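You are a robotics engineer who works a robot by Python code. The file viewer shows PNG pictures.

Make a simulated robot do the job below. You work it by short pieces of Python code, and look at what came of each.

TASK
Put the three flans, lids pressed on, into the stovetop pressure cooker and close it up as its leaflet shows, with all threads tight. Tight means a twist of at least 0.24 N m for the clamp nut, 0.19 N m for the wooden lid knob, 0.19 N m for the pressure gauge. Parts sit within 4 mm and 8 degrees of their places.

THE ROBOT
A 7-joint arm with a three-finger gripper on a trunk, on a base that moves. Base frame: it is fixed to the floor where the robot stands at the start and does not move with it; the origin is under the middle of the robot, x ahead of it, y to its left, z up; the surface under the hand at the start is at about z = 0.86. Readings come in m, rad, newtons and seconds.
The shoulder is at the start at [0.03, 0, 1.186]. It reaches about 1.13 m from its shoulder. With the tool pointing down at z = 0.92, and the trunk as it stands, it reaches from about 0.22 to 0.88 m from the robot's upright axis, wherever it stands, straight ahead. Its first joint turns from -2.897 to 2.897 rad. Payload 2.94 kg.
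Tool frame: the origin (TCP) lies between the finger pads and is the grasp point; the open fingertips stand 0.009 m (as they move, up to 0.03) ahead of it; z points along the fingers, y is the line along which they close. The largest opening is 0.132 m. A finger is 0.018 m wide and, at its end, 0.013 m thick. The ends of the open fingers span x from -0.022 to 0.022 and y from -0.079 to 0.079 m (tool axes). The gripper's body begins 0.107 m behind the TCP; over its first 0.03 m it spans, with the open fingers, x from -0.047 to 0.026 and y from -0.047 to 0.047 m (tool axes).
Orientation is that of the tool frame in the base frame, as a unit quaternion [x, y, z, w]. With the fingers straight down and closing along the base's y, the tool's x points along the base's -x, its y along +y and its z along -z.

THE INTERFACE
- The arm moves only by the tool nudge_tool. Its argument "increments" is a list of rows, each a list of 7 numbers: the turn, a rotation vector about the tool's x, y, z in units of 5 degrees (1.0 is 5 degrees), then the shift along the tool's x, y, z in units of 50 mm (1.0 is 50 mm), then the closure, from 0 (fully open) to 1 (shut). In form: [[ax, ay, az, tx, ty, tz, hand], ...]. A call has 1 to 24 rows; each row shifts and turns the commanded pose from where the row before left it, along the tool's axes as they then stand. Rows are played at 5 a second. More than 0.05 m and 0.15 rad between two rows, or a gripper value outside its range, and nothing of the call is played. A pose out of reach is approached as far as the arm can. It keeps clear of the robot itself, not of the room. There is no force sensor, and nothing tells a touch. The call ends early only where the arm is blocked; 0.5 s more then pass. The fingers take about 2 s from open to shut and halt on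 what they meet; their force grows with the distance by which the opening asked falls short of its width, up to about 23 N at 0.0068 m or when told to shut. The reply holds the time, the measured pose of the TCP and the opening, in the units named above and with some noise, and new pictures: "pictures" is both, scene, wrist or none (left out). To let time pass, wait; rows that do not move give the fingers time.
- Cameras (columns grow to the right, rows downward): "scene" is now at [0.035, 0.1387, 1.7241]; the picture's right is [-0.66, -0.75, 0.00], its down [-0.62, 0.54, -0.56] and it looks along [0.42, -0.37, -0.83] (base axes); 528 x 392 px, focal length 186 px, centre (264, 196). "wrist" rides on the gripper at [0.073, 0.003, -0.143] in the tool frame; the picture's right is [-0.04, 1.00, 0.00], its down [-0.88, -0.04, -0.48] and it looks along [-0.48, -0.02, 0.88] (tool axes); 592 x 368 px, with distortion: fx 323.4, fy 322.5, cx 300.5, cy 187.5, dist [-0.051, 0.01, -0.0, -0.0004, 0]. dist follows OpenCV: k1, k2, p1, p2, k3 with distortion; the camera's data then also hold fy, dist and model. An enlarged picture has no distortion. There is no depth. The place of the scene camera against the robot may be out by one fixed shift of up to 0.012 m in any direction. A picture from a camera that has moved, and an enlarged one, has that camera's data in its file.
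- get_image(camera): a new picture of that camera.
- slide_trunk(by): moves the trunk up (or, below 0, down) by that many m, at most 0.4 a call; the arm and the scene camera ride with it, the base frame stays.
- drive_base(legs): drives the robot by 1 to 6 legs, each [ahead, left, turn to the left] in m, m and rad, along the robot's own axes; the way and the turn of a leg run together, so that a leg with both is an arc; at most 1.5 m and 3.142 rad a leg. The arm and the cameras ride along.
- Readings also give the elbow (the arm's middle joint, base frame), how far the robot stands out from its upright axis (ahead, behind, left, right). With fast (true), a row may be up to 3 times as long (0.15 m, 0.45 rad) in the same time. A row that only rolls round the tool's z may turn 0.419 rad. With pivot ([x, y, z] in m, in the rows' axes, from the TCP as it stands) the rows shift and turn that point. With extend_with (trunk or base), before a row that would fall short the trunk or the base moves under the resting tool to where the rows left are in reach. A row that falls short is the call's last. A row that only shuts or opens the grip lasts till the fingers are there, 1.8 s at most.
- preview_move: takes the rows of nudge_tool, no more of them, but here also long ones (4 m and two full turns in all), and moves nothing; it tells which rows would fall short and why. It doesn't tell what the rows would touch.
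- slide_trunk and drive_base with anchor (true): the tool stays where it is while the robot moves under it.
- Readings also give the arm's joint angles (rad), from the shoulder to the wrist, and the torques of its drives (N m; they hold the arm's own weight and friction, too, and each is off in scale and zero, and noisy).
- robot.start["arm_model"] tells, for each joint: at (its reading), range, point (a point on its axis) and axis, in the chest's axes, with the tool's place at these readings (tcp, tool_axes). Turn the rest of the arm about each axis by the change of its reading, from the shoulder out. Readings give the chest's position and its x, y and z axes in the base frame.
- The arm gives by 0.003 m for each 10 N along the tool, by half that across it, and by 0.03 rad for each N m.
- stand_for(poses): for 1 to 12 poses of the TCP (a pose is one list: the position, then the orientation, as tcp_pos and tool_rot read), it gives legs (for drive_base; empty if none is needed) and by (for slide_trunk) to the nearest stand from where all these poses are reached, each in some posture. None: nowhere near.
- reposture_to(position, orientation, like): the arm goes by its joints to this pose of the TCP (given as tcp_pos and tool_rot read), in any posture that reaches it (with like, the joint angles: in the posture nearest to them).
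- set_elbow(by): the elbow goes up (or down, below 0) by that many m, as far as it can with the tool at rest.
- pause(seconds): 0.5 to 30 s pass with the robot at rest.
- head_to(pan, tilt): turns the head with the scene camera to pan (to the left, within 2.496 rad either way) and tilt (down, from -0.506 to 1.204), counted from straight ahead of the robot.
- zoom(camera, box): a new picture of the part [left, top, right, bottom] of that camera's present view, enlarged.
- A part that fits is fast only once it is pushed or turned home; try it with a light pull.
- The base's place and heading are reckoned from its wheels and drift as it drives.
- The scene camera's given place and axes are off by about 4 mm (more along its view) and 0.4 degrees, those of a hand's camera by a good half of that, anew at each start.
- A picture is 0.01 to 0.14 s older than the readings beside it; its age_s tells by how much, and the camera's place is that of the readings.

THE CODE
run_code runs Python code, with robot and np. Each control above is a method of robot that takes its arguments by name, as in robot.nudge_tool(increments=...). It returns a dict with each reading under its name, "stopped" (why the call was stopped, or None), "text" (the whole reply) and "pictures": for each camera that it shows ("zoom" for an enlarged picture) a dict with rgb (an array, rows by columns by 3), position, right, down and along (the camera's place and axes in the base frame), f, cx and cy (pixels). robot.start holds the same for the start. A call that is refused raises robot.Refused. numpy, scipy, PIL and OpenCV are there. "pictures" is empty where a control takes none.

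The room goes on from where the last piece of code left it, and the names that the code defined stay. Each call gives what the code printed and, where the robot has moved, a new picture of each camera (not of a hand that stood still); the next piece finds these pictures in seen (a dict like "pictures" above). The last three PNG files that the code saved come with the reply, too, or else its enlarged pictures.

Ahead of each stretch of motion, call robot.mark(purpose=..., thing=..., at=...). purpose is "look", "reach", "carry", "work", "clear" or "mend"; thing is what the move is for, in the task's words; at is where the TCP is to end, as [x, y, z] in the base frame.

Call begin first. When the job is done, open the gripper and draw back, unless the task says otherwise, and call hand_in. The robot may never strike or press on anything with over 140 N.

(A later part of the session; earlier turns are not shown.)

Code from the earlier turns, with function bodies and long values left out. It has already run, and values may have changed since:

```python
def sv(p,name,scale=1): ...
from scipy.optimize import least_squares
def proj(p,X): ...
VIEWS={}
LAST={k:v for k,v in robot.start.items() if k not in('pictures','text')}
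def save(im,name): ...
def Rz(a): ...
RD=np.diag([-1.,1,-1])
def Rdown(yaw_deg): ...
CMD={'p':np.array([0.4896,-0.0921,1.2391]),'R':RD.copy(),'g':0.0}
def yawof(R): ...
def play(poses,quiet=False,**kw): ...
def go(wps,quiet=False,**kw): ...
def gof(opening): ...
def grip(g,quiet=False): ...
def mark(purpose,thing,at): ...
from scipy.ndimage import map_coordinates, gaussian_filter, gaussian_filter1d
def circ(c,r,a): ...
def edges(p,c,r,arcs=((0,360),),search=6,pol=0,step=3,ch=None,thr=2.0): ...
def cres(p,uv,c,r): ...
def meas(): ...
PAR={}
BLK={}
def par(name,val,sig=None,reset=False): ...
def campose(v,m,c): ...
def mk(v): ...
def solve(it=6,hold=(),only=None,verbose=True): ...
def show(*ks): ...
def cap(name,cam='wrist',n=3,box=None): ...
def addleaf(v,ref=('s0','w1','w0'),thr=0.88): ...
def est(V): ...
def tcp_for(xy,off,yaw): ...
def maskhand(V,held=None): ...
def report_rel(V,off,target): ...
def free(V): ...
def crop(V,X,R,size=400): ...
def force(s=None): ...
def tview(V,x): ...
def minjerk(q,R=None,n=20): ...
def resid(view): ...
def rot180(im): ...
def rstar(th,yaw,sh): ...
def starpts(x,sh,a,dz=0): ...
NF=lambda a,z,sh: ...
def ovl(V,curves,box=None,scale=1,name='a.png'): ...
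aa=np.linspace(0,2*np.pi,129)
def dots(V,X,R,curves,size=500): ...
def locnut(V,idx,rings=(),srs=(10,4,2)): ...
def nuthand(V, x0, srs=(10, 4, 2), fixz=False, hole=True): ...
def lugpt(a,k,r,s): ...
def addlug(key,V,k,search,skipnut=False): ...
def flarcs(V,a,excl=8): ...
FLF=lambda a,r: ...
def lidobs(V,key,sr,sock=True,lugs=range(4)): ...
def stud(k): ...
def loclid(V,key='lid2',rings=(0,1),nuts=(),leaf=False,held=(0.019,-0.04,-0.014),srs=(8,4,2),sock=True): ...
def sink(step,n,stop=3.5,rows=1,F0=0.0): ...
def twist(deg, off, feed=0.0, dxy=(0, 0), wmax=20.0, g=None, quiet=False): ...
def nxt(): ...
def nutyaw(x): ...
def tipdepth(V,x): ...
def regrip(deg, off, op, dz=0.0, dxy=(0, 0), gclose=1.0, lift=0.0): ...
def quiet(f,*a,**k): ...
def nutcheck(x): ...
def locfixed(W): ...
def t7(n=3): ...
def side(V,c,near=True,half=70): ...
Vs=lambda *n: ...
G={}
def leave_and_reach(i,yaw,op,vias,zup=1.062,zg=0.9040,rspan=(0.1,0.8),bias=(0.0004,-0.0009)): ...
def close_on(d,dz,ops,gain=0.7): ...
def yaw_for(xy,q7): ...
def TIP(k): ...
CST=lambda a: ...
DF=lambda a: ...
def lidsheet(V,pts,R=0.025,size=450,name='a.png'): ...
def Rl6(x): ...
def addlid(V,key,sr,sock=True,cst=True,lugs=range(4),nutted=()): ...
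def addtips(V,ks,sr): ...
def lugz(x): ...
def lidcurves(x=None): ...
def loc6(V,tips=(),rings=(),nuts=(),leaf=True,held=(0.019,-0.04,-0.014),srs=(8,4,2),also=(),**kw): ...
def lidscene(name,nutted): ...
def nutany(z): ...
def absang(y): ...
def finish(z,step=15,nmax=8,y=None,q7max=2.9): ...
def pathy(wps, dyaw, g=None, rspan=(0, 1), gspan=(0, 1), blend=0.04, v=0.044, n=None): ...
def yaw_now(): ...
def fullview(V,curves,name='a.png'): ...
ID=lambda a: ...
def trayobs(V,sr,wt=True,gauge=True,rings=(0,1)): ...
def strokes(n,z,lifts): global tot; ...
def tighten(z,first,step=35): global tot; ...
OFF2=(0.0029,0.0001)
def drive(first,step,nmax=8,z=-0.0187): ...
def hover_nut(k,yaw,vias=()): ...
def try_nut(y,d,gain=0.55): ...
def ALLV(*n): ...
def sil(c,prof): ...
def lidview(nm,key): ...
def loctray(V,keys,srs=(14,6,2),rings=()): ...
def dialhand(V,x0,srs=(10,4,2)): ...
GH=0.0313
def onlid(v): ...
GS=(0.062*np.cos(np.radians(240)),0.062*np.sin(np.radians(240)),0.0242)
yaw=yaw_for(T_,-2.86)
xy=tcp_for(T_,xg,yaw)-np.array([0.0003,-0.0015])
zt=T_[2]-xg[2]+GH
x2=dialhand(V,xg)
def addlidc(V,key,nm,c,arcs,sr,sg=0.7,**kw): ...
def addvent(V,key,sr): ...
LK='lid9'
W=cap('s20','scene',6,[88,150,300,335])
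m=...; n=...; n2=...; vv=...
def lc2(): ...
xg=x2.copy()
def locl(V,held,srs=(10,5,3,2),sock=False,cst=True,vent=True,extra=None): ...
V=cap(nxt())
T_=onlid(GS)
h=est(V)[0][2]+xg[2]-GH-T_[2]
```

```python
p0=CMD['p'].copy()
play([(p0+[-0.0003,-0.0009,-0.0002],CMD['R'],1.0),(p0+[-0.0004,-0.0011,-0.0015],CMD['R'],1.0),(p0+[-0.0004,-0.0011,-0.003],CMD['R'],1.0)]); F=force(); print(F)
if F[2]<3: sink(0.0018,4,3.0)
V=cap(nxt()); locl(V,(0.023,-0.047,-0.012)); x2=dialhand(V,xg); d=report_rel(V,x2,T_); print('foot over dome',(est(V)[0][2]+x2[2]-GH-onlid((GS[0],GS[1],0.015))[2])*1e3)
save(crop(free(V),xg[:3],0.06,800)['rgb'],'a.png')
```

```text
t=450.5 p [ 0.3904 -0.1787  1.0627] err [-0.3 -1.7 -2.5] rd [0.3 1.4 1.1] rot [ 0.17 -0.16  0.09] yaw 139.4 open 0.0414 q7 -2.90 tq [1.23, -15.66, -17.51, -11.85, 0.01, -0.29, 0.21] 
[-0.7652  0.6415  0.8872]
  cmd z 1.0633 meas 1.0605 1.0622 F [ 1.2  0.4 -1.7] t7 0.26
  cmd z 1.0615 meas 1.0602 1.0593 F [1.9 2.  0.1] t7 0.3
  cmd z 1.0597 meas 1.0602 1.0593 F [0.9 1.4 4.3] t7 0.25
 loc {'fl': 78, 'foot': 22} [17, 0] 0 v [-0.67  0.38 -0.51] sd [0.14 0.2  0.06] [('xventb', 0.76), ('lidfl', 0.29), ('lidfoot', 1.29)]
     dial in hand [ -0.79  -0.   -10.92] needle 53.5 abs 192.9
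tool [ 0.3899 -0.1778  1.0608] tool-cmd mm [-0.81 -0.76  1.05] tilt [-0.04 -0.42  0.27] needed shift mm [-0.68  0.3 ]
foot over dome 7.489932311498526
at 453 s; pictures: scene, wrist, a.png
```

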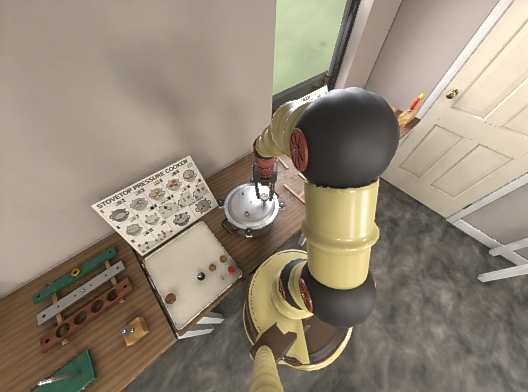

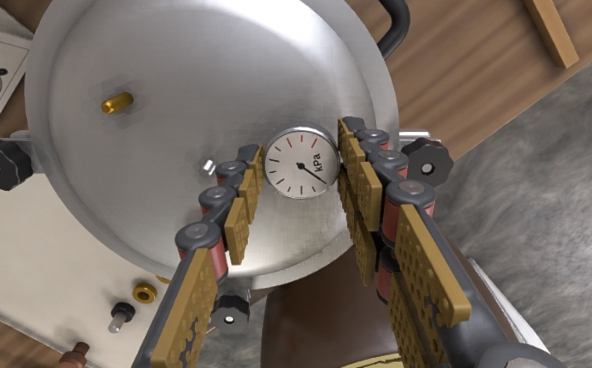

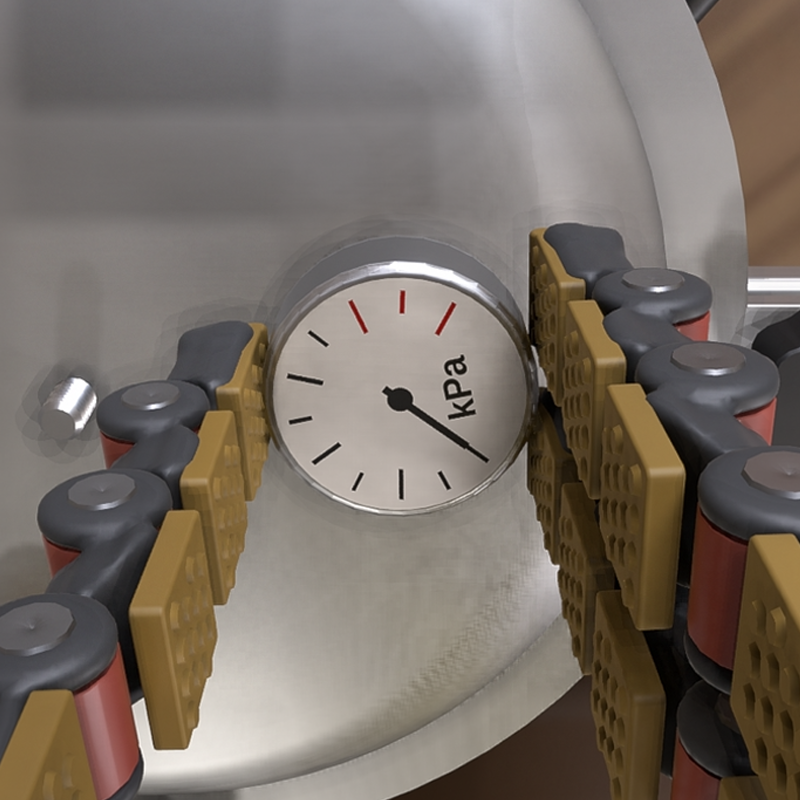

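```python
from scipy.ndimage import gaussian_filter
from scipy.optimize import minimize
gx,gy=np.meshgrid(np.arange(-0.0178,0.0179,0.00025),np.arange(-0.0178,0.0179,0.00025)); mk_=np.hypot(gx,gy)<0.0178; DP=np.stack([gx[mk_],gy[mk_],0*gx[mk_]],1)
def hp(H,s): g=H['rgb'].astype(float)[...,1]; g=np.log(g+10); return gaussian_filter(g,s)-gaussian_filter(g,12)
def dsamp(H,I,x): uv=proj(H,DP@Rz(x[3]).T+x[:3]); v=map_coordinates(I,[uv[:,1],uv[:,0]],order=1); v=v-v.mean(); return v/np.linalg.norm(v)
H0=free(VIEWS['w88']); XREF=np.array([0.00034,0.00011,-0.01395,0.0]); DT={s:dsamp(H0,hp(H0,s),XREF) for s in(4,1.5)}
def dial(V,x0,search=True):
    H=free(V); x=np.array(x0,float); I=hp(H,4)
    if search:
        cands=[np.array([x[0]+dx,x[1],x[2],a_]) for dx in(-0.002,-0.001,0,0.001,0.002) for a_ in np.radians(np.arange(0,360,4))]
        x=max(cands,key=lambda z:dsamp(H,I,z)@DT[4])
    for s in(4,1.5):
        I=hp(H,s); x=least_squares(lambda z:dsamp(H,I,z)-DT[s],x,x_scale=[1e-3,1e-3,1e-3,0.03],diff_step=None).x
    ph=(np.degrees(x[3])+180)%360-180
    print('     dial in hand',np.round(x[:3]*1e3,2),'yaw %.1f abs %.1f'%(ph,(ph+yawof(CMD['R']))%360),'ncc %.2f'%(dsamp(H,I,x)@DT[1.5])); return x
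for nm in('w89','w90','w91'): x2=dial(VIEWS[nm],XREF)
d=report_rel(V,x2,T_); print('foot over dome',(est(V)[0][2]+x2[2]-GH-onlid((GS[0],GS[1],0.015))[2])*1e3)
```

```text
dial in hand [  0.33   0.11 -14.07] yaw 0.0 abs 139.4 ncc 0.99
     dial in hand [  0.33   0.11 -14.08] yaw 0.0 abs 139.4 ncc 0.99
     dial in hand [  0.29  -0.01 -14.21] yaw -0.2 abs 139.2 ncc 0.99
tool [ 0.3899 -0.1778  1.0608] tool-cmd mm [-0.81 -0.76  1.05] tilt [-0.04 -0.42  0.27] needed shift mm [ 0.11 -0.41]
foot over dome 4.2008941448106185
at 453 s; pictures: none, as the robot has not moved
```

```python
xg=x2.copy(); OFF=(0.0004,0.0001); mark('work','pressure gauge',[*T_[:2],1.056])
r=twist(332,OFF,feed=0.0008,dxy=(0.0001,0.0),wmax=23); tot=332
def gcheck():
    V=cap(nxt()); x=dial(V,xg); quiet(locl,V,(0.023,-0.047,-0.012),sock=True); print('     foot over dome %.2f'%((est(V)[0][2]+x[2]-GH-onlid((GS[0],GS[1],0.015))[2])*1e3),'sd',np.round(solve.sd['v_'+V['name']][2]*1e3,2)); return V,x
V,x=gcheck(); sv(V,'a.png')
```

```text
t 456.3 yaw 167.4 q7 2.90 lag 0.10 z cmd 1.0589 meas 1.0580 open 0.0414 F [-1.7 -4.3  3.6] t7 0.02
     dial in hand [  0.47   0.04 -14.51] yaw -0.2 abs 167.2 ncc 0.98
     foot over dome 2.46 sd 0.05
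at 456 s; pictures: scene, wrist, a.png
```

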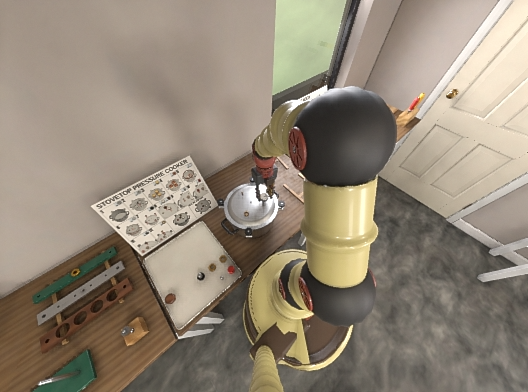

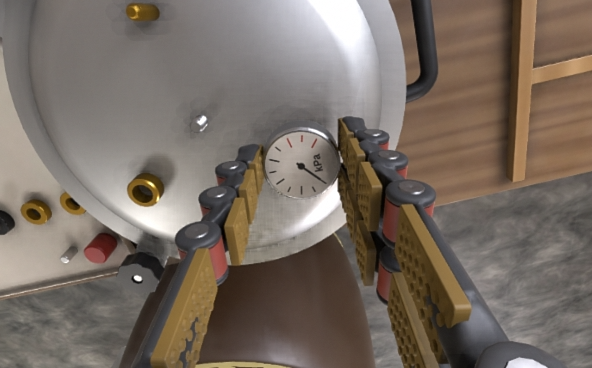

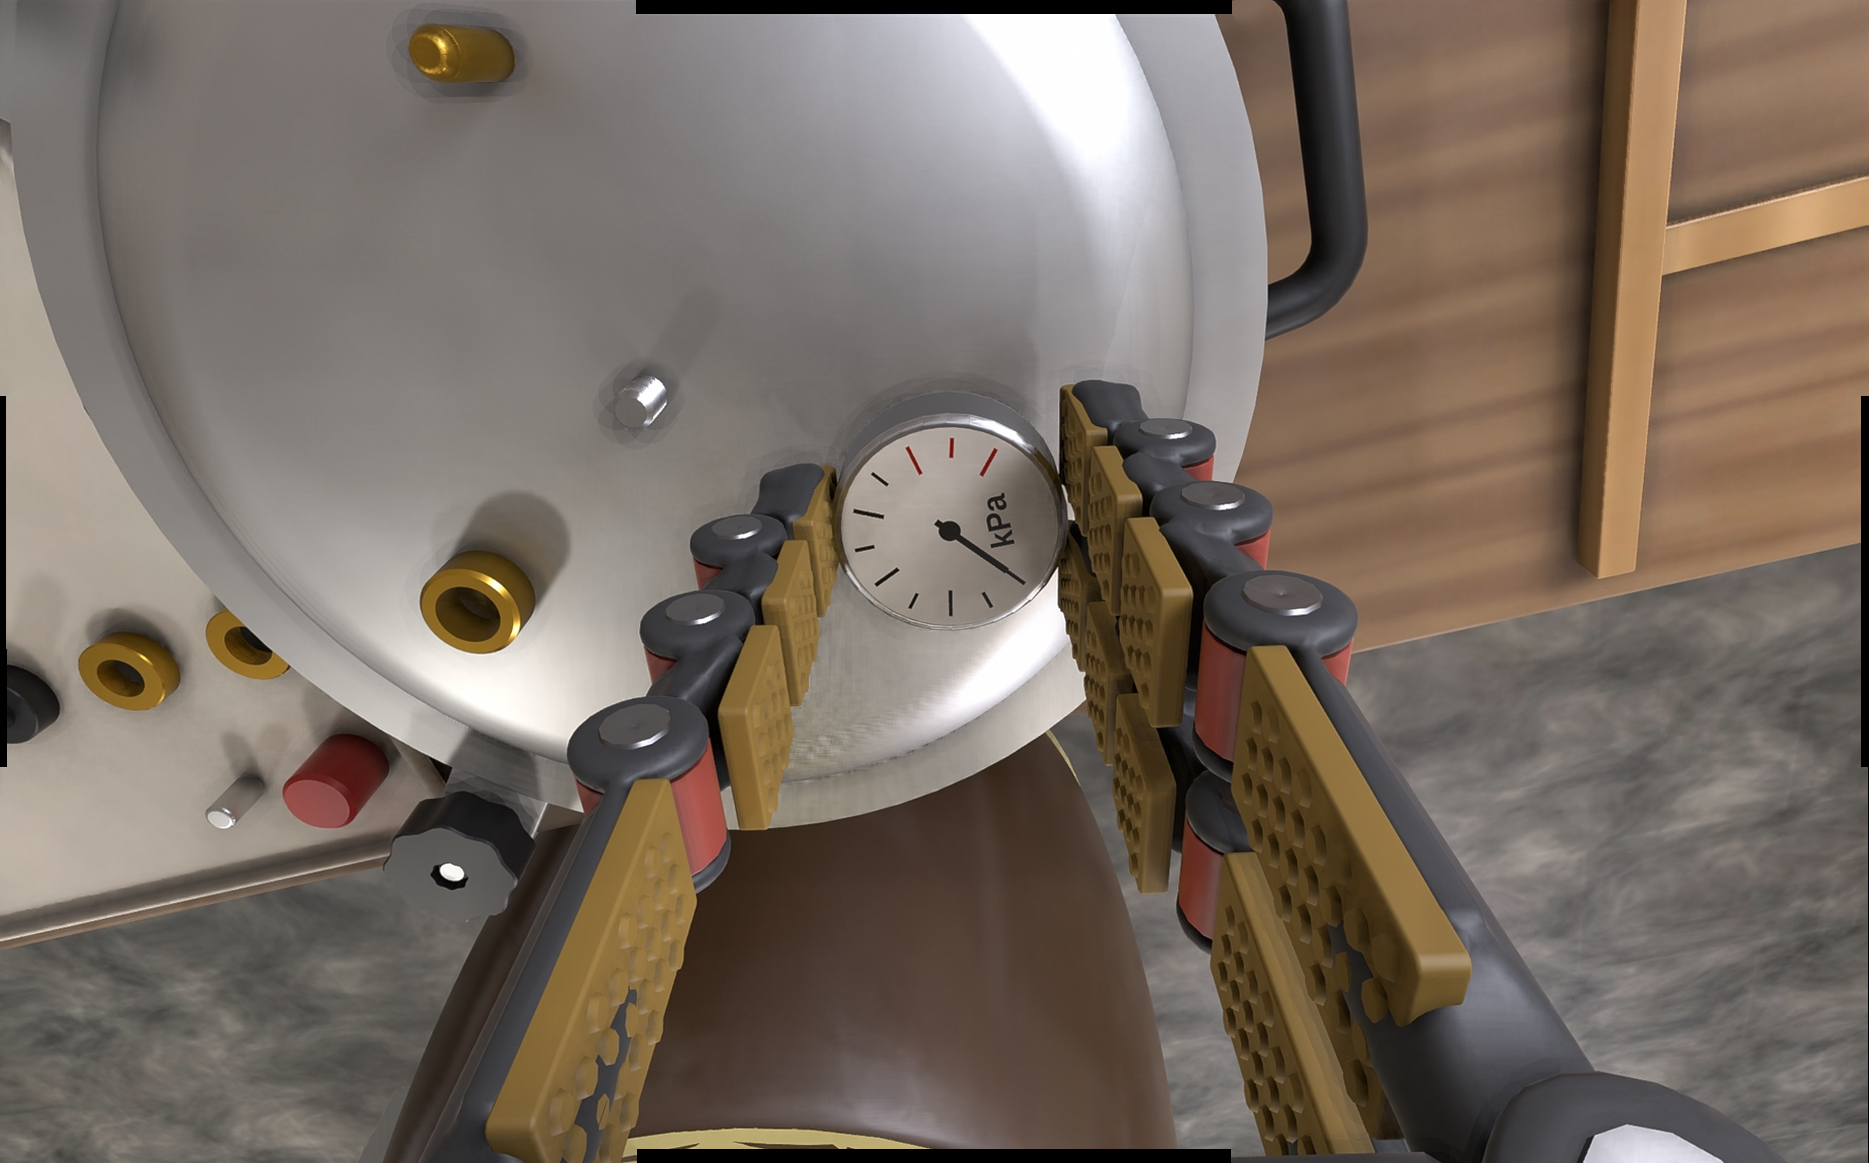

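```python
regrip(330,OFF,0.050,dz=0.0005,dxy=(-0.0002,-0.0005)); V,x=gcheck(); ph=x[3]
r=twist(330,OFF,feed=0.00137,wmax=23); tot+=330; V,x=gcheck(); print('slip',np.degrees(x[3]-ph))
save(crop(free(V),xg[:3],0.06,800)['rgb'],'a.png')
```

```text
regrip t 461.7 yaw 137.4 q7 -2.86 open 0.0414 F [-1.4 -1.5  2.2] t7 0.11 
     dial in hand [  0.48   0.35 -13.84] yaw 29.7 abs 167.1 ncc 0.98
     foot over dome 2.58 sd 0.06
  t 465.3 yaw 167.4 q7 2.90 lag -0.08 z cmd 1.0580 meas 1.0561 open 0.0414 F [0.7 0.7 4.1] t7 -0.03
     dial in hand [  0.55   0.33 -14.01] yaw 29.8 abs 197.1 ncc 0.97
     foot over dome 1.09 sd 0.05
slip 0.007319370034391775
at 465 s; pictures: scene, wrist, a.png
```

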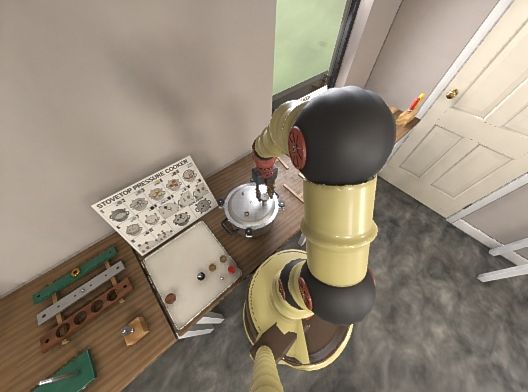

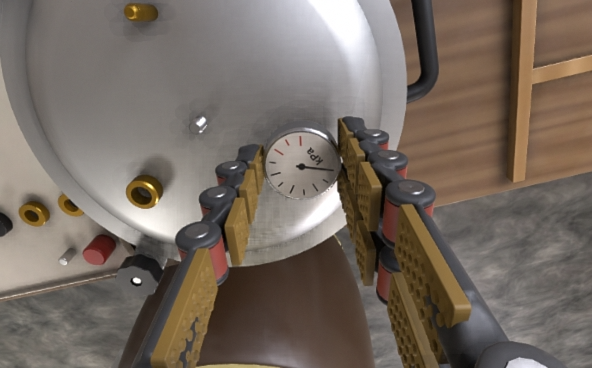

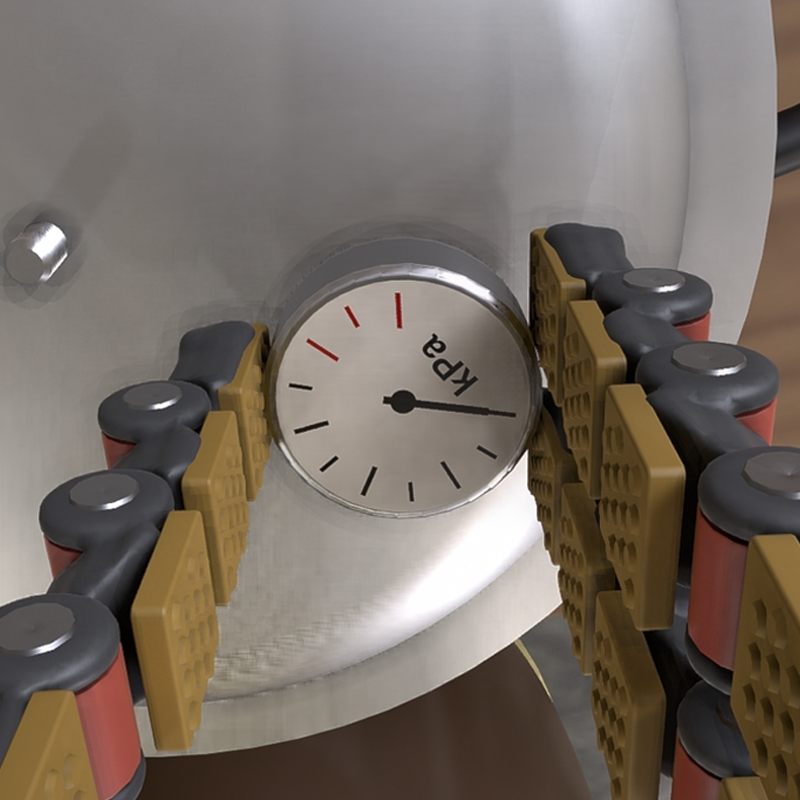

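```python
def dcheck(): 
    V=cap('tmp',box=[205,100,400,222]); return dial(V,xg)
regrip(330,OFF,0.050,dz=0.0); x=dcheck(); ph=x[3]
for deg in(200,45,45,40):
    r=twist(deg,OFF,feed=0.0013*deg/360,wmax=23); tot+=deg; x=dcheck(); sl=(np.degrees(x[3]-ph)+180)%360-180; print('     slip %.1f'%sl)
    if sl>4: break
V,x=gcheck(); print(tot)
save(crop(free(V),xg[:3],0.06,800)['rgb'],'a.png')
```

```text
regrip t 470.7 yaw 137.4 q7 -2.87 open 0.0408 F [ 1.5  1.4 -1.3] t7 -0.03 
     dial in hand [  0.6    0.4  -12.73] yaw 59.4 abs 196.7 ncc 0.98
  t 473.3 yaw -62.6 q7 0.62 lag 0.18 z cmd 1.0573 meas 1.0547 open 0.0408 F [ 3.6 -1.3 -3.7] t7 0.05
     dial in hand [  0.84   0.43 -13.23] yaw 59.4 abs 356.7 ncc 0.94
     slip -0.0
  t 474.4 yaw -107.6 q7 1.41 lag 0.30 z cmd 1.0572 meas 1.0545 open 0.0408 F [-0.4 -1.6 -1.2] t7 -0.10
     dial in hand [  0.59   0.44 -12.67] yaw 59.4 abs 311.7 ncc 0.98
     slip -0.0
  t 475.5 yaw -152.6 q7 2.19 lag 0.19 z cmd 1.0570 meas 1.0539 open 0.0408 F [ 1.1  0.9 -2.4] t7 -0.01
     dial in hand [  0.69   0.45 -12.89] yaw 59.4 abs 266.7 ncc 0.96
     slip 0.0
  t 476.6 yaw 167.4 q7 2.90 lag -0.02 z cmd 1.0569 meas 1.0539 open 0.0408 F [-0.3  2.8 -3.9] t7 0.02
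     dial in hand [  0.69   0.43 -12.87] yaw 59.4 abs 226.7 ncc 0.97
     slip -0.0
     dial in hand [  0.65   0.43 -12.81] yaw 59.4 abs 226.7 ncc 0.97
     foot over dome -0.34 sd 0.07
992
at 477 s; pictures: scene, wrist, a.png
```

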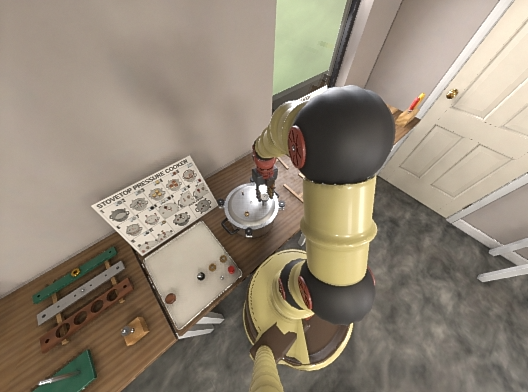

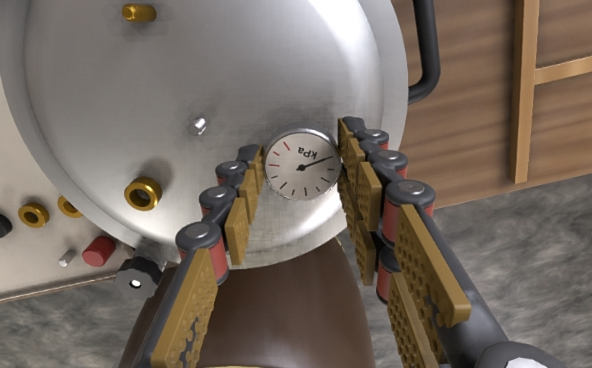

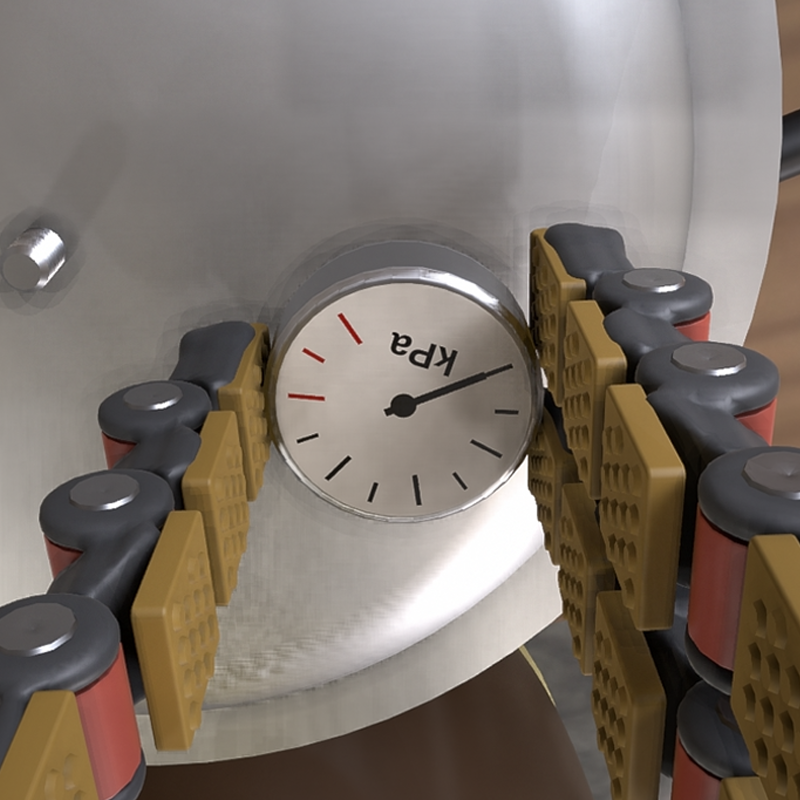

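```python
regrip(330,OFF,0.050,dz=0.0); x=dcheck(); ph=x[3]
for deg in(90,60,60,60,60):
    r=twist(deg,OFF,feed=0.0015*deg/360,wmax=23); tot+=deg; x=dcheck(); sl=(np.degrees(x[3]-ph)+180)%360-180; print('     slip %.1f'%sl)
    if sl>4: break
V,x=gcheck(); print(tot)
save(crop(free(V),xg[:3],0.06,800)['rgb'],'a.png')
```

```text
regrip t 482.0 yaw 137.4 q7 -2.87 open 0.0408 F [1.5 1.3 0.7] t7 0.03 
     dial in hand [  1.14   0.21 -13.58] yaw 89.0 abs 226.3 ncc 0.98
  t 483.6 yaw 47.4 q7 -1.31 lag 0.77 z cmd 1.0565 meas 1.0545 open 0.0408 F [ 0.6 -2.1 -2.3] t7 0.48
     dial in hand [  1.67   0.23 -13.58] yaw 90.9 abs 138.3 ncc 0.97
     slip 1.9
  t 484.7 yaw -12.6 q7 -0.26 lag 0.75 z cmd 1.0562 meas 1.0550 open 0.0411 F [-1.5 -0.7  2.2] t7 0.57
     dial in hand [  0.63   0.56 -13.45] yaw 150.6 abs 138.0 ncc 0.97
     slip 61.6
     dial in hand [  0.65   0.55 -13.52] yaw 150.6 abs 138.0 ncc 0.97
     foot over dome -0.90 sd 0.05
1142
at 485 s; pictures: scene, wrist, a.png
```

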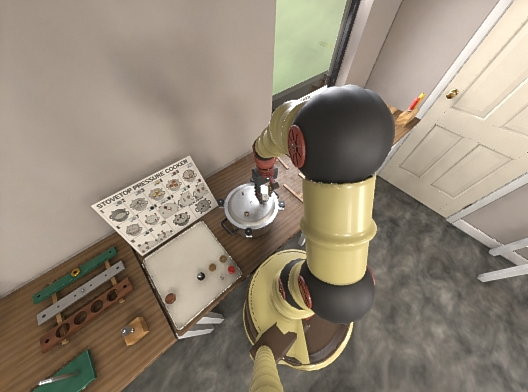

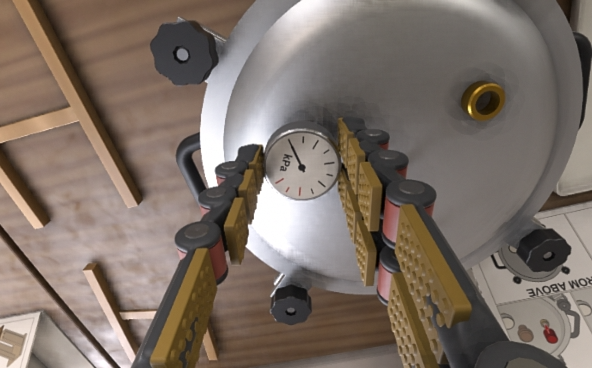

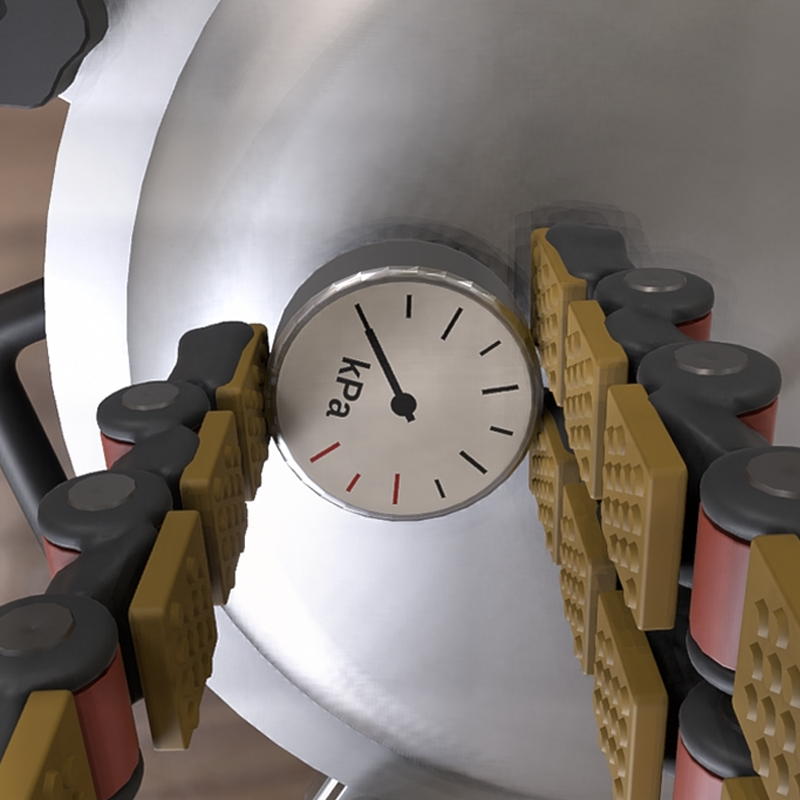

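```python
def hover_nut(k,yaw,thing,op0,zup=1.088,corr=(0,0),vias=()):
    xy=tcp_for(stud(k)[:2]+np.array(corr),(0.0027,0.0002),yaw)-np.array([0.0,-0.001])
    mark('clear',thing,[*CMD['p'][:2],zup]); grip(gof(op0),True)
    mark('reach','clamp nut',[*xy,1.034])
    play(pathy([(*CMD['p'][:2],zup),*vias,(*xy,zup),(*xy,1.048)],yaw-yaw_now(),g=gof(0.044),gspan=(0.4,0.8),rspan=(0.15,0.85),blend=0.025,v=0.03))
    V=cap(nxt()); z=1.0150-(meas()[0][2]+LAST['tcp_pos'][2])/2-0.0005
    p,R=meas(); c=(R@RD).T@(np.array([*(stud(k)[:2]+np.array(corr)),1.015])-p)
    y=nuthand(V,[c[0],c[1],z,np.radians(21)],srs=(16,8,3,2)); d=(R@RD@np.array([y[0]-0.0029,y[1]-0.0002,0]))[:2]; print('shift',np.round(d*1e3,2))
    save(dots(nuthand.H,y[:3],0.04,[starpts(y,PAR['nsh'],aa[::2]),starpts(y,PAR['nhole'],aa[::4]),starpts(y,PAR['nsh'],aa[::2],-0.013)],800),'a.png')
    return y,d
y,d=hover_nut(2,14.7,'pressure gauge',0.052,zup=1.092,corr=(-0.001,0.0008))
```

```text
t=487.2 p [ 0.3204 -0.2279  1.0476] err [-0.8 -1.6 -0.4] rd [-0.7  2.1 -1.3] rot [-0.04 -0.06  0.32] yaw 15.0 open 0.0440 q7 -0.93 tq [0.23, -13.39, -16.74, -10.55, -0.14, 0.09, 0.37] 
nut in hand mm [  3.4    0.93 -32.48] yaw 20.3 42 29 37 med 0.16
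shift [0.29 0.83]
at 487 s; pictures: scene, wrist, a.png
```

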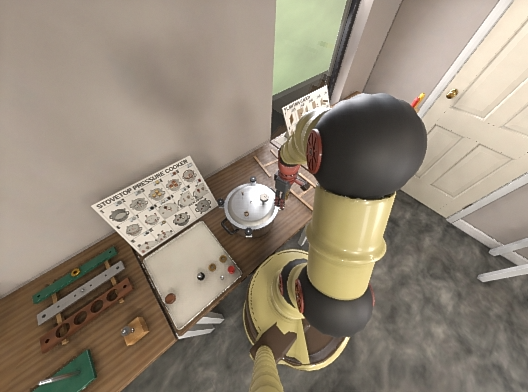

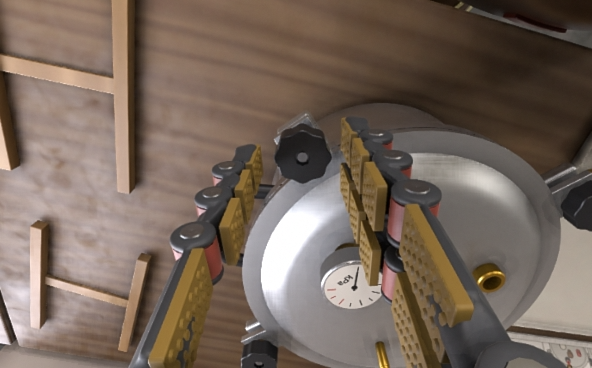

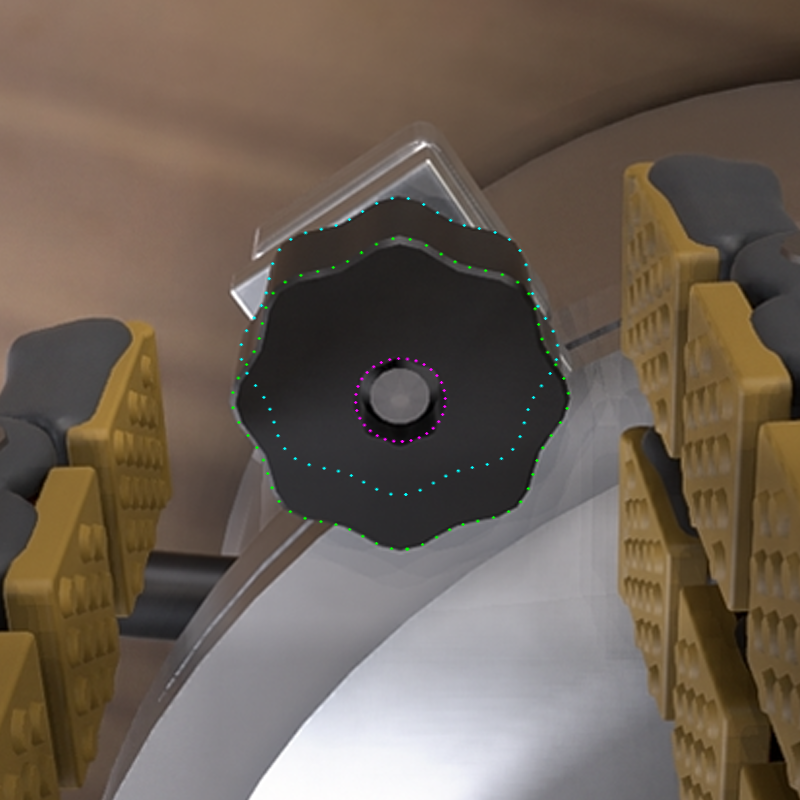

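```python
def stall_nut(y,d,gain=0.6,first=14,nmax=8):
    p=CMD['p']+np.array([d[0]*gain,d[1]*gain,y[2]+0.0187]); P=minjerk(p,None,n=4); P[-1]=(p,CMD['R'],gof(0.040)); play(P+[(p,CMD['R'],1.0)]); print(force())
    y,td=nutany(-0.0187); mark('work','clamp nut',list(CMD['p'])); a0=absang(y); turned=0; deg=first
    for i in range(nmax):
        F=force(); r=twist(deg,OFF2,feed=0.00125*deg/360,dxy=np.clip(F[:2],-6,6)*0.00012*(np.linalg.norm(F[:2])>3)); y,td=nutany(-0.0187); ph=np.degrees(y[3])%45
        a=absang(y); da=(a0-a+10)%45-10; a0=a; turned+=da; print('     nut turned %.1f of %.1f, in all %.1f'%(da,deg,turned))
        if da<0.5*deg or ph>26: break
        deg=8
    sv(VIEWS['tmp'],'a.png',2)
stall_nut(y,d,first=10)
```

```text
t=489.0 p [ 0.3206 -0.2268  1.0311] err [-0.7 -1.  -3.1] rd [-0.3  0.7  1.2] rot [0.13 0.07 0.22] yaw 14.9 open 0.0315 q7 -0.93 tq [1.1, -13.45, -17.11, -10.69, -0.09, -0.16, 0.12] 
[0.0317 0.871  0.5809]
     nut in hand [2.67 0.28] yaw 20.5 abs 35.2 tip depth 1.2 score 56
  t 489.8 yaw 4.7 q7 -0.76 lag 1.02 z cmd 1.0342 meas 1.0325 open 0.0320 F [-3.6 -2.8 -2.1] t7 0.40
     nut in hand [3.47 0.18] yaw -16.6 abs 33.1 tip depth 1.17 score 58
     nut turned 2.1 of 10.0, in all 2.1
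at 490 s; pictures: scene, wrist, a.png
```

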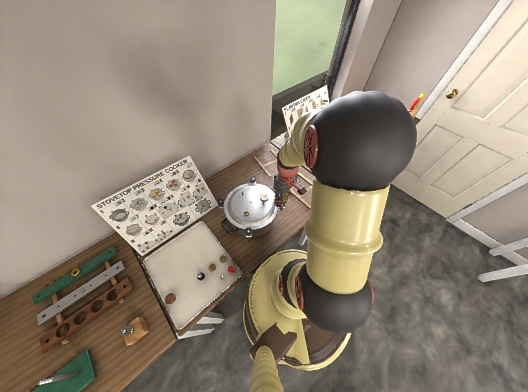

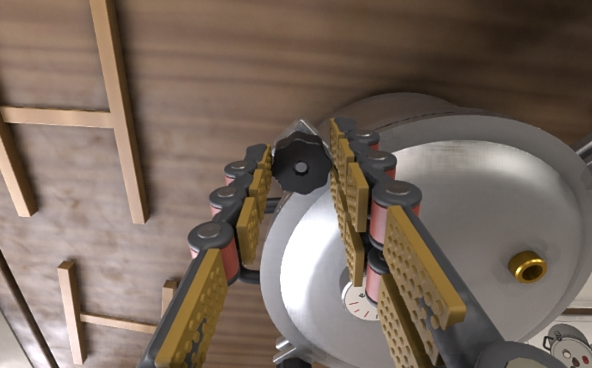

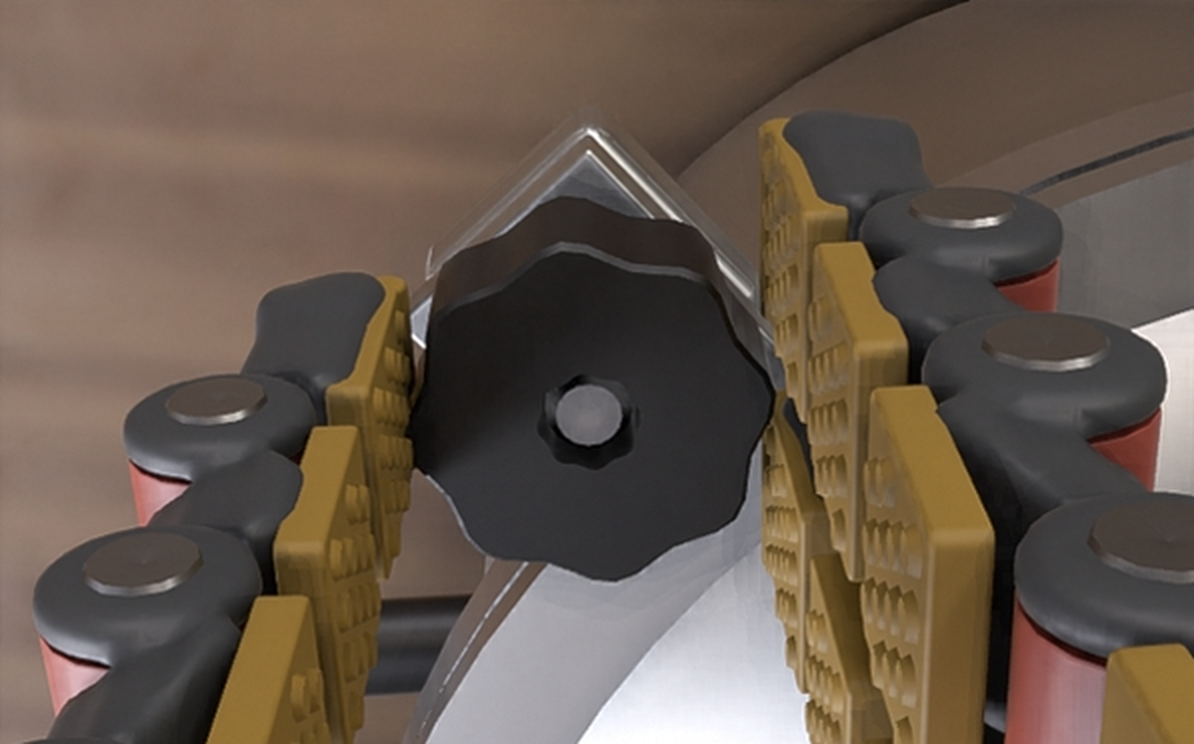

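```python
y,d=hover_nut(0,58.0,'clamp nut',0.044,zup=1.092,corr=(0.0,-0.0003))
```

```text
t=494.7 p [ 0.5135 -0.0223  1.0469] err [-2.6 -1.3 -1.1] rd [-1.3  0.8 -0.7] rot [-0.02  0.11  0.1 ] yaw 58.1 open 0.0436 q7 -1.06 tq [0.69, -20.8, -19.72, -10.94, 0.01, 0.13, 0.25] 
nut in hand mm [  5.18  -2.83 -32.73] yaw 20.2 42 32 37 med 0.28
shift [3.77 0.34]
at 495 s; pictures: scene, wrist, a.png
```

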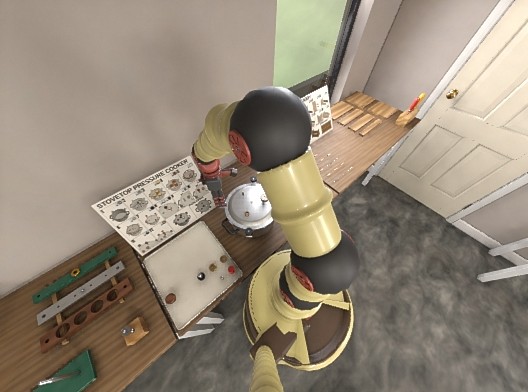

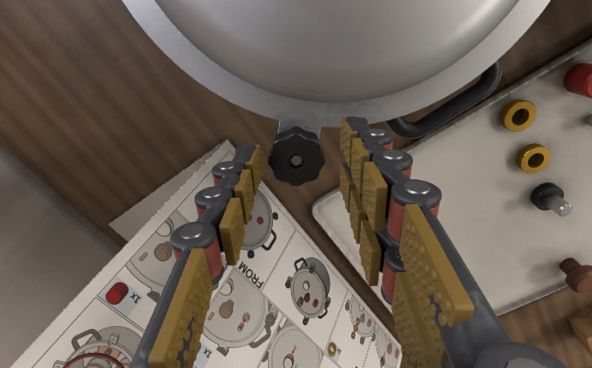

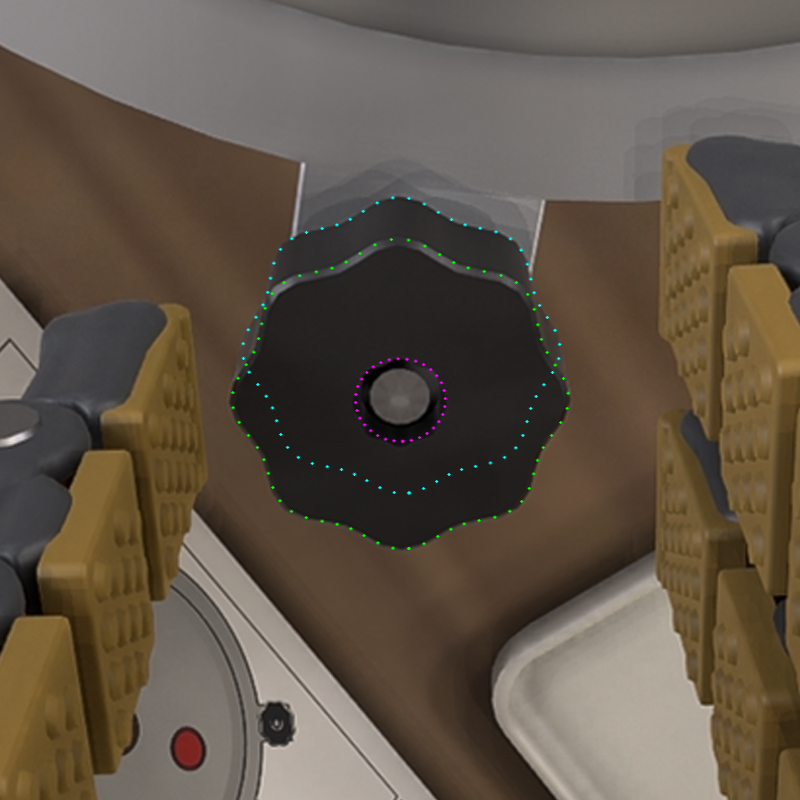

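```python
stall_nut(y,d,gain=0.65,first=6)
```

```text
t=496.7 p [ 0.5172 -0.0215  1.0314] err [-1.3 -0.7 -2.6] rd [-0.8  1.1 -0.2] rot [0.2  0.03 0.07] yaw 58.1 open 0.0314 q7 -1.06 tq [1.01, -21.03, -19.68, -10.85, -0.2, 0.59, 0.29] 
[ 2.256   0.9559 -1.7691]
     nut in hand [2.53 0.16] yaw 20.2 abs 33.2 tip depth 0.96 score 61
  t 497.4 yaw 52.0 q7 -0.98 lag 1.42 z cmd 1.0339 meas 1.0310 open 0.0314 F [ 2.7 -2.3 -1.7] t7 0.40
     nut in hand [ 2.29 -0.15] yaw -6.4 abs 0.6 tip depth -1.48 score 20
     nut turned 32.6 of 6.0, in all 32.6
at 497 s; pictures: scene, wrist, a.png
```

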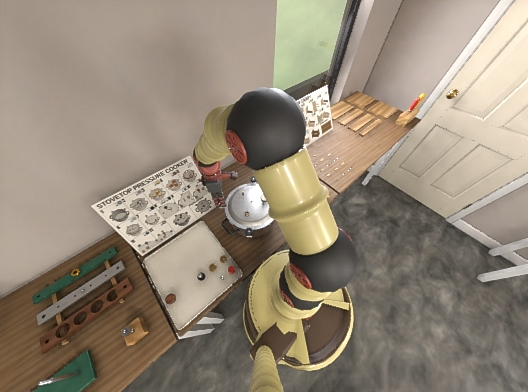

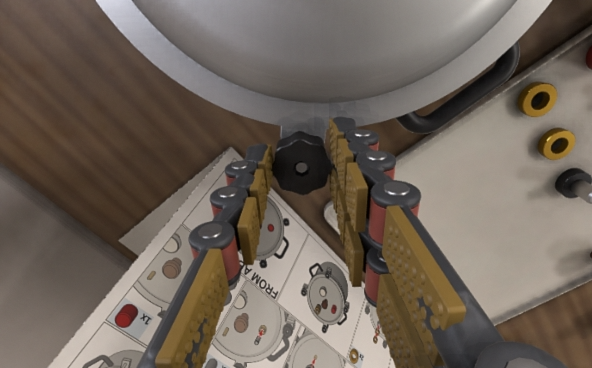

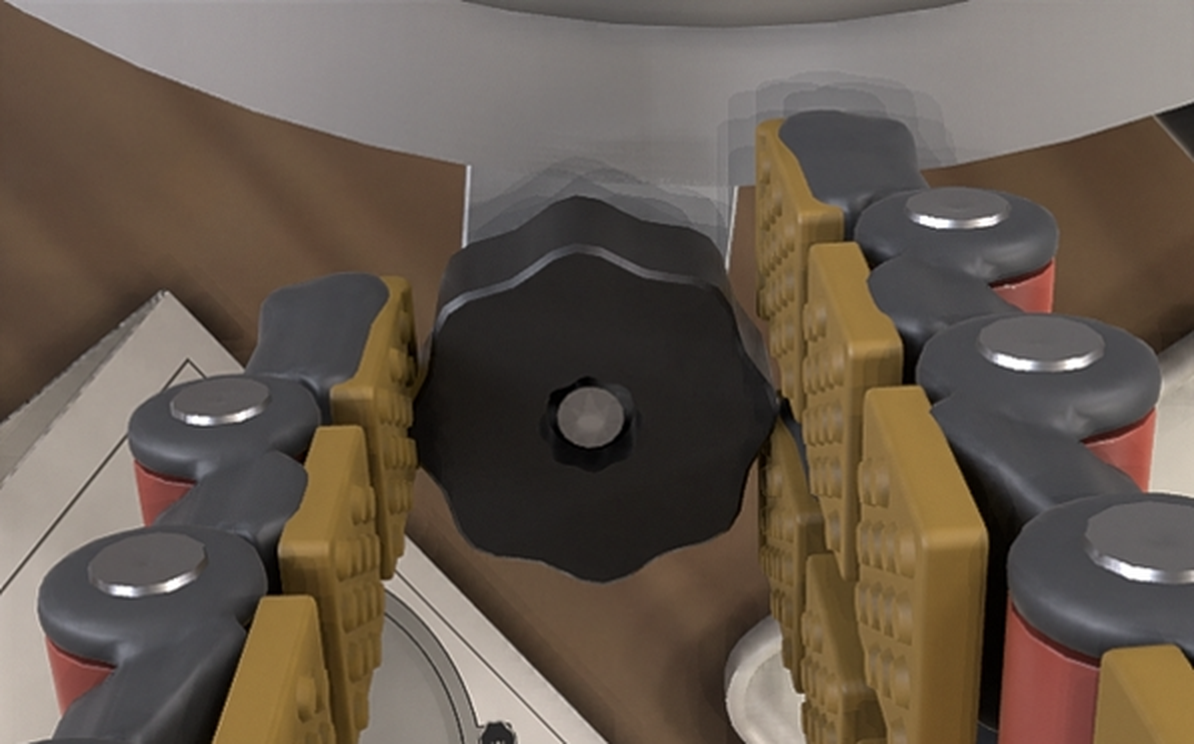

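```python
V=cap('tmp',box=[205,100,400,222]); y=nuthand(V,[0.0033,0.0001,-0.018,np.radians(24)],srs=(8,4,2),fixz=True); print('abs',absang(y),'with lag',absang(y)+1.3)
save(dots(nuthand.H,y[:3],0.025,[starpts(y,PAR['nsh'],aa[::2]),starpts(y,PAR['nhole'],aa[::4]),starpts(y,PAR['nsh'],aa[::2],-0.013)],700),'a.png')
```

```text
nut in hand mm [  3.2    0.22 -18.  ] yaw 24.3 42 25 37 med 0.24
abs 31.274367188865853 with lag 32.57436718886585
at 497 s; pictures: a.png
```

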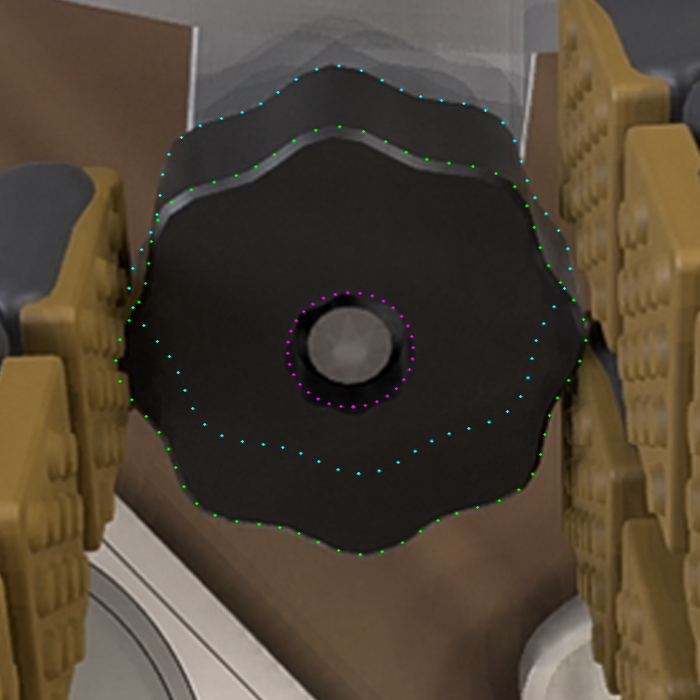

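```python
yaw=90; xy=tcp_for(G['knob'],(0.001,0.0003),yaw)-np.array([-0.0006,-0.0015]); zg=0.9222
mark('clear','clamp nut',[*CMD['p'][:2],1.06]); grip(gof(0.044),True)
mark('reach','wooden lid knob',[*xy,zg])
P=pathy([(*CMD['p'][:2],1.07),(0.44,0.16,1.06),(*xy,1.0),(*xy,zg)],yaw-yaw_now(),g=gof(0.054),rspan=(0.1,0.8),gspan=(0.15,0.6),blend=0.04,v=0.038); print(len(P)); play(P)
V=cap(nxt()); maskhand(V)
def knobhand(V,x0,srs=(14,6,3,2),fixz=False):
    H=free(V); x=np.array(x0[:3],float)
    cs=[((0,0.0153),((0,360),),{}),((-0.0039,0.019),((-60,60),),dict(pol=0)),((-0.0148,0.019),((125,235),),dict(pol=0))]
    for sr in srs:
        E=[edges(H,x+[0,0,dz],r_,arcs,sr if i==0 else min(sr,5),step=4,thr=1.0,**kw) for i,((dz,r_),arcs,kw) in enumerate(cs)]
        f=lambda z:np.concatenate([cres(H,e,z+[0,0,dz],r_) for e,((dz,r_),_,_) in zip(E,cs) if len(e)]+[[(z[2]-x0[2])/(1e-5 if fixz else 5e-4)]])
        x=least_squares(f,x,loss='cauchy',f_scale=max(0.7,sr/5),x_scale=1e-3).x
    print('     knob in hand',np.round(x*1e3,2),[len(e) for e in E],'med %.2f'%np.median(np.abs(f(x)))); knobhand.im=dots(H,x,0.035,[circ(x+[0,0,dz],r_,aa[::2]) for (dz,r_),_,_ in cs],800); return x
p,R=meas(); c=(R@RD).T@(G['knob'][:3]-p); xk=knobhand(V,c); d=(R@RD@np.array([xk[0]-0.001,xk[1]-0.0003,0]))[:2]; print(np.round(c*1e3,1),np.round(d*1e3,2)); save(knobhand.im,'a.png')
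```

```text
16
t=501.9 p [0.3369 0.3632 0.9205] err [-4.8 -0.5 -1.7] rd [ 0.1  1.  -0.4] rot [-0.33  0.07  0.39] yaw 90.4 open 0.0540 q7 -0.70 tq [0.99, -22.26, -18.54, -8.5, 0.1, -0.04, 0.23] 
     knob in hand [  1.11  -2.89 -16.59] [69, 30, 28] med 0.41
[  0.1  -3.9 -15.5] [3.19 0.13]
at 502 s; pictures: scene, wrist, a.png
```

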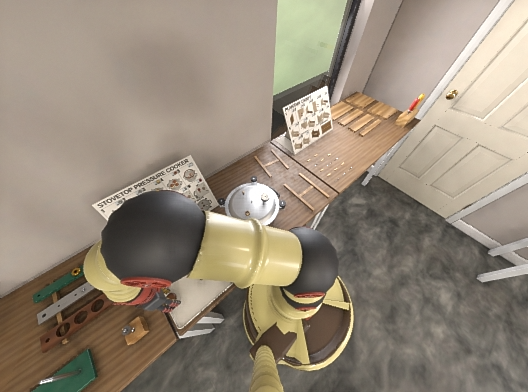

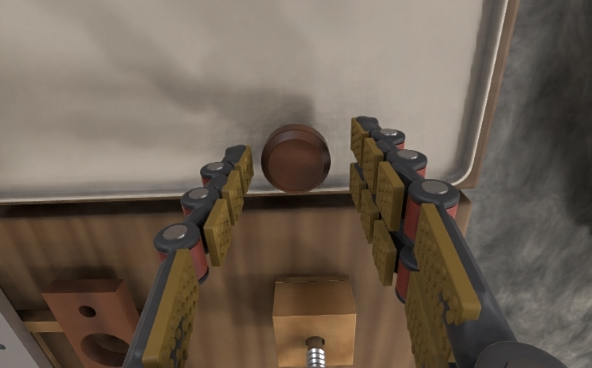

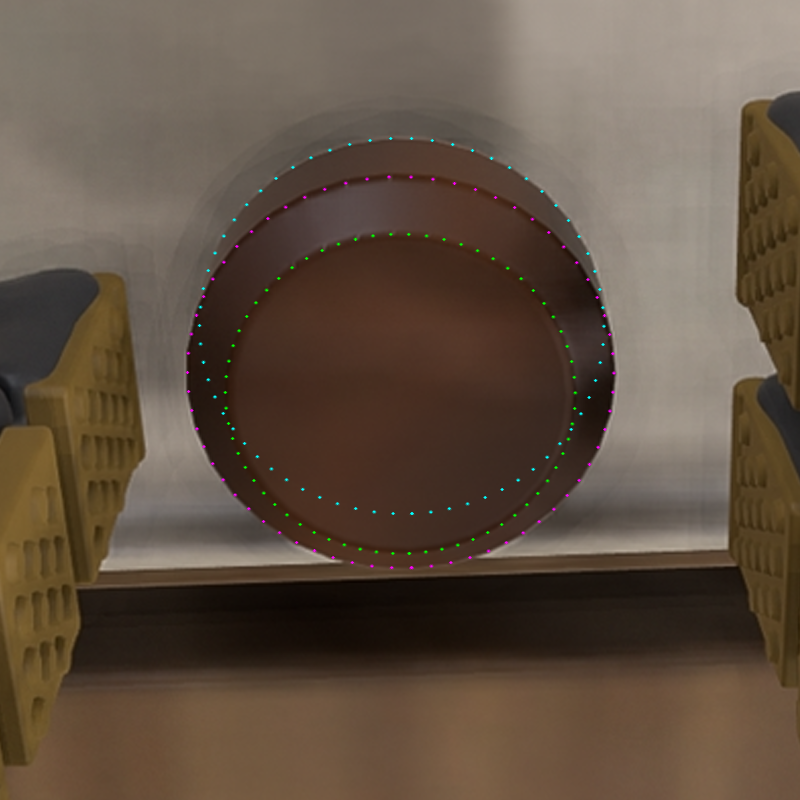

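```python
p=CMD['p']+np.array([d[0]*0.65,d[1]*0.65,-0.001])
play([(CMD['p']+(p-CMD['p'])*0.7,CMD['R'],gof(0.050)),(p,CMD['R'],gof(0.046)),(p,CMD['R'],gof(0.044)),(p,CMD['R'],1.0)]); print(force())
V=cap(nxt()); xk=knobhand(V,[0.001,0.0003,G['knob'][2]-(meas()[0][2]+LAST['tcp_pos'][2])/2-0.0005]); save(knobhand.im,'a.png')
```

```text
t=503.7 p [0.339  0.3633 0.9185] err [-4.7 -0.6 -2.7] rd [-0.9  1.3 -0.2] rot [-0.21  0.11  0.42] yaw 90.4 open 0.0372 q7 -0.71 tq [0.92, -21.81, -18.34, -9.05, 0.08, -0.04, 0.21] 
[-0.0717 -0.3291  1.7444]
     knob in hand [  0.89   0.43 -14.78] [76, 27, 28] med 0.31
at 504 s; pictures: scene, wrist, a.png
```

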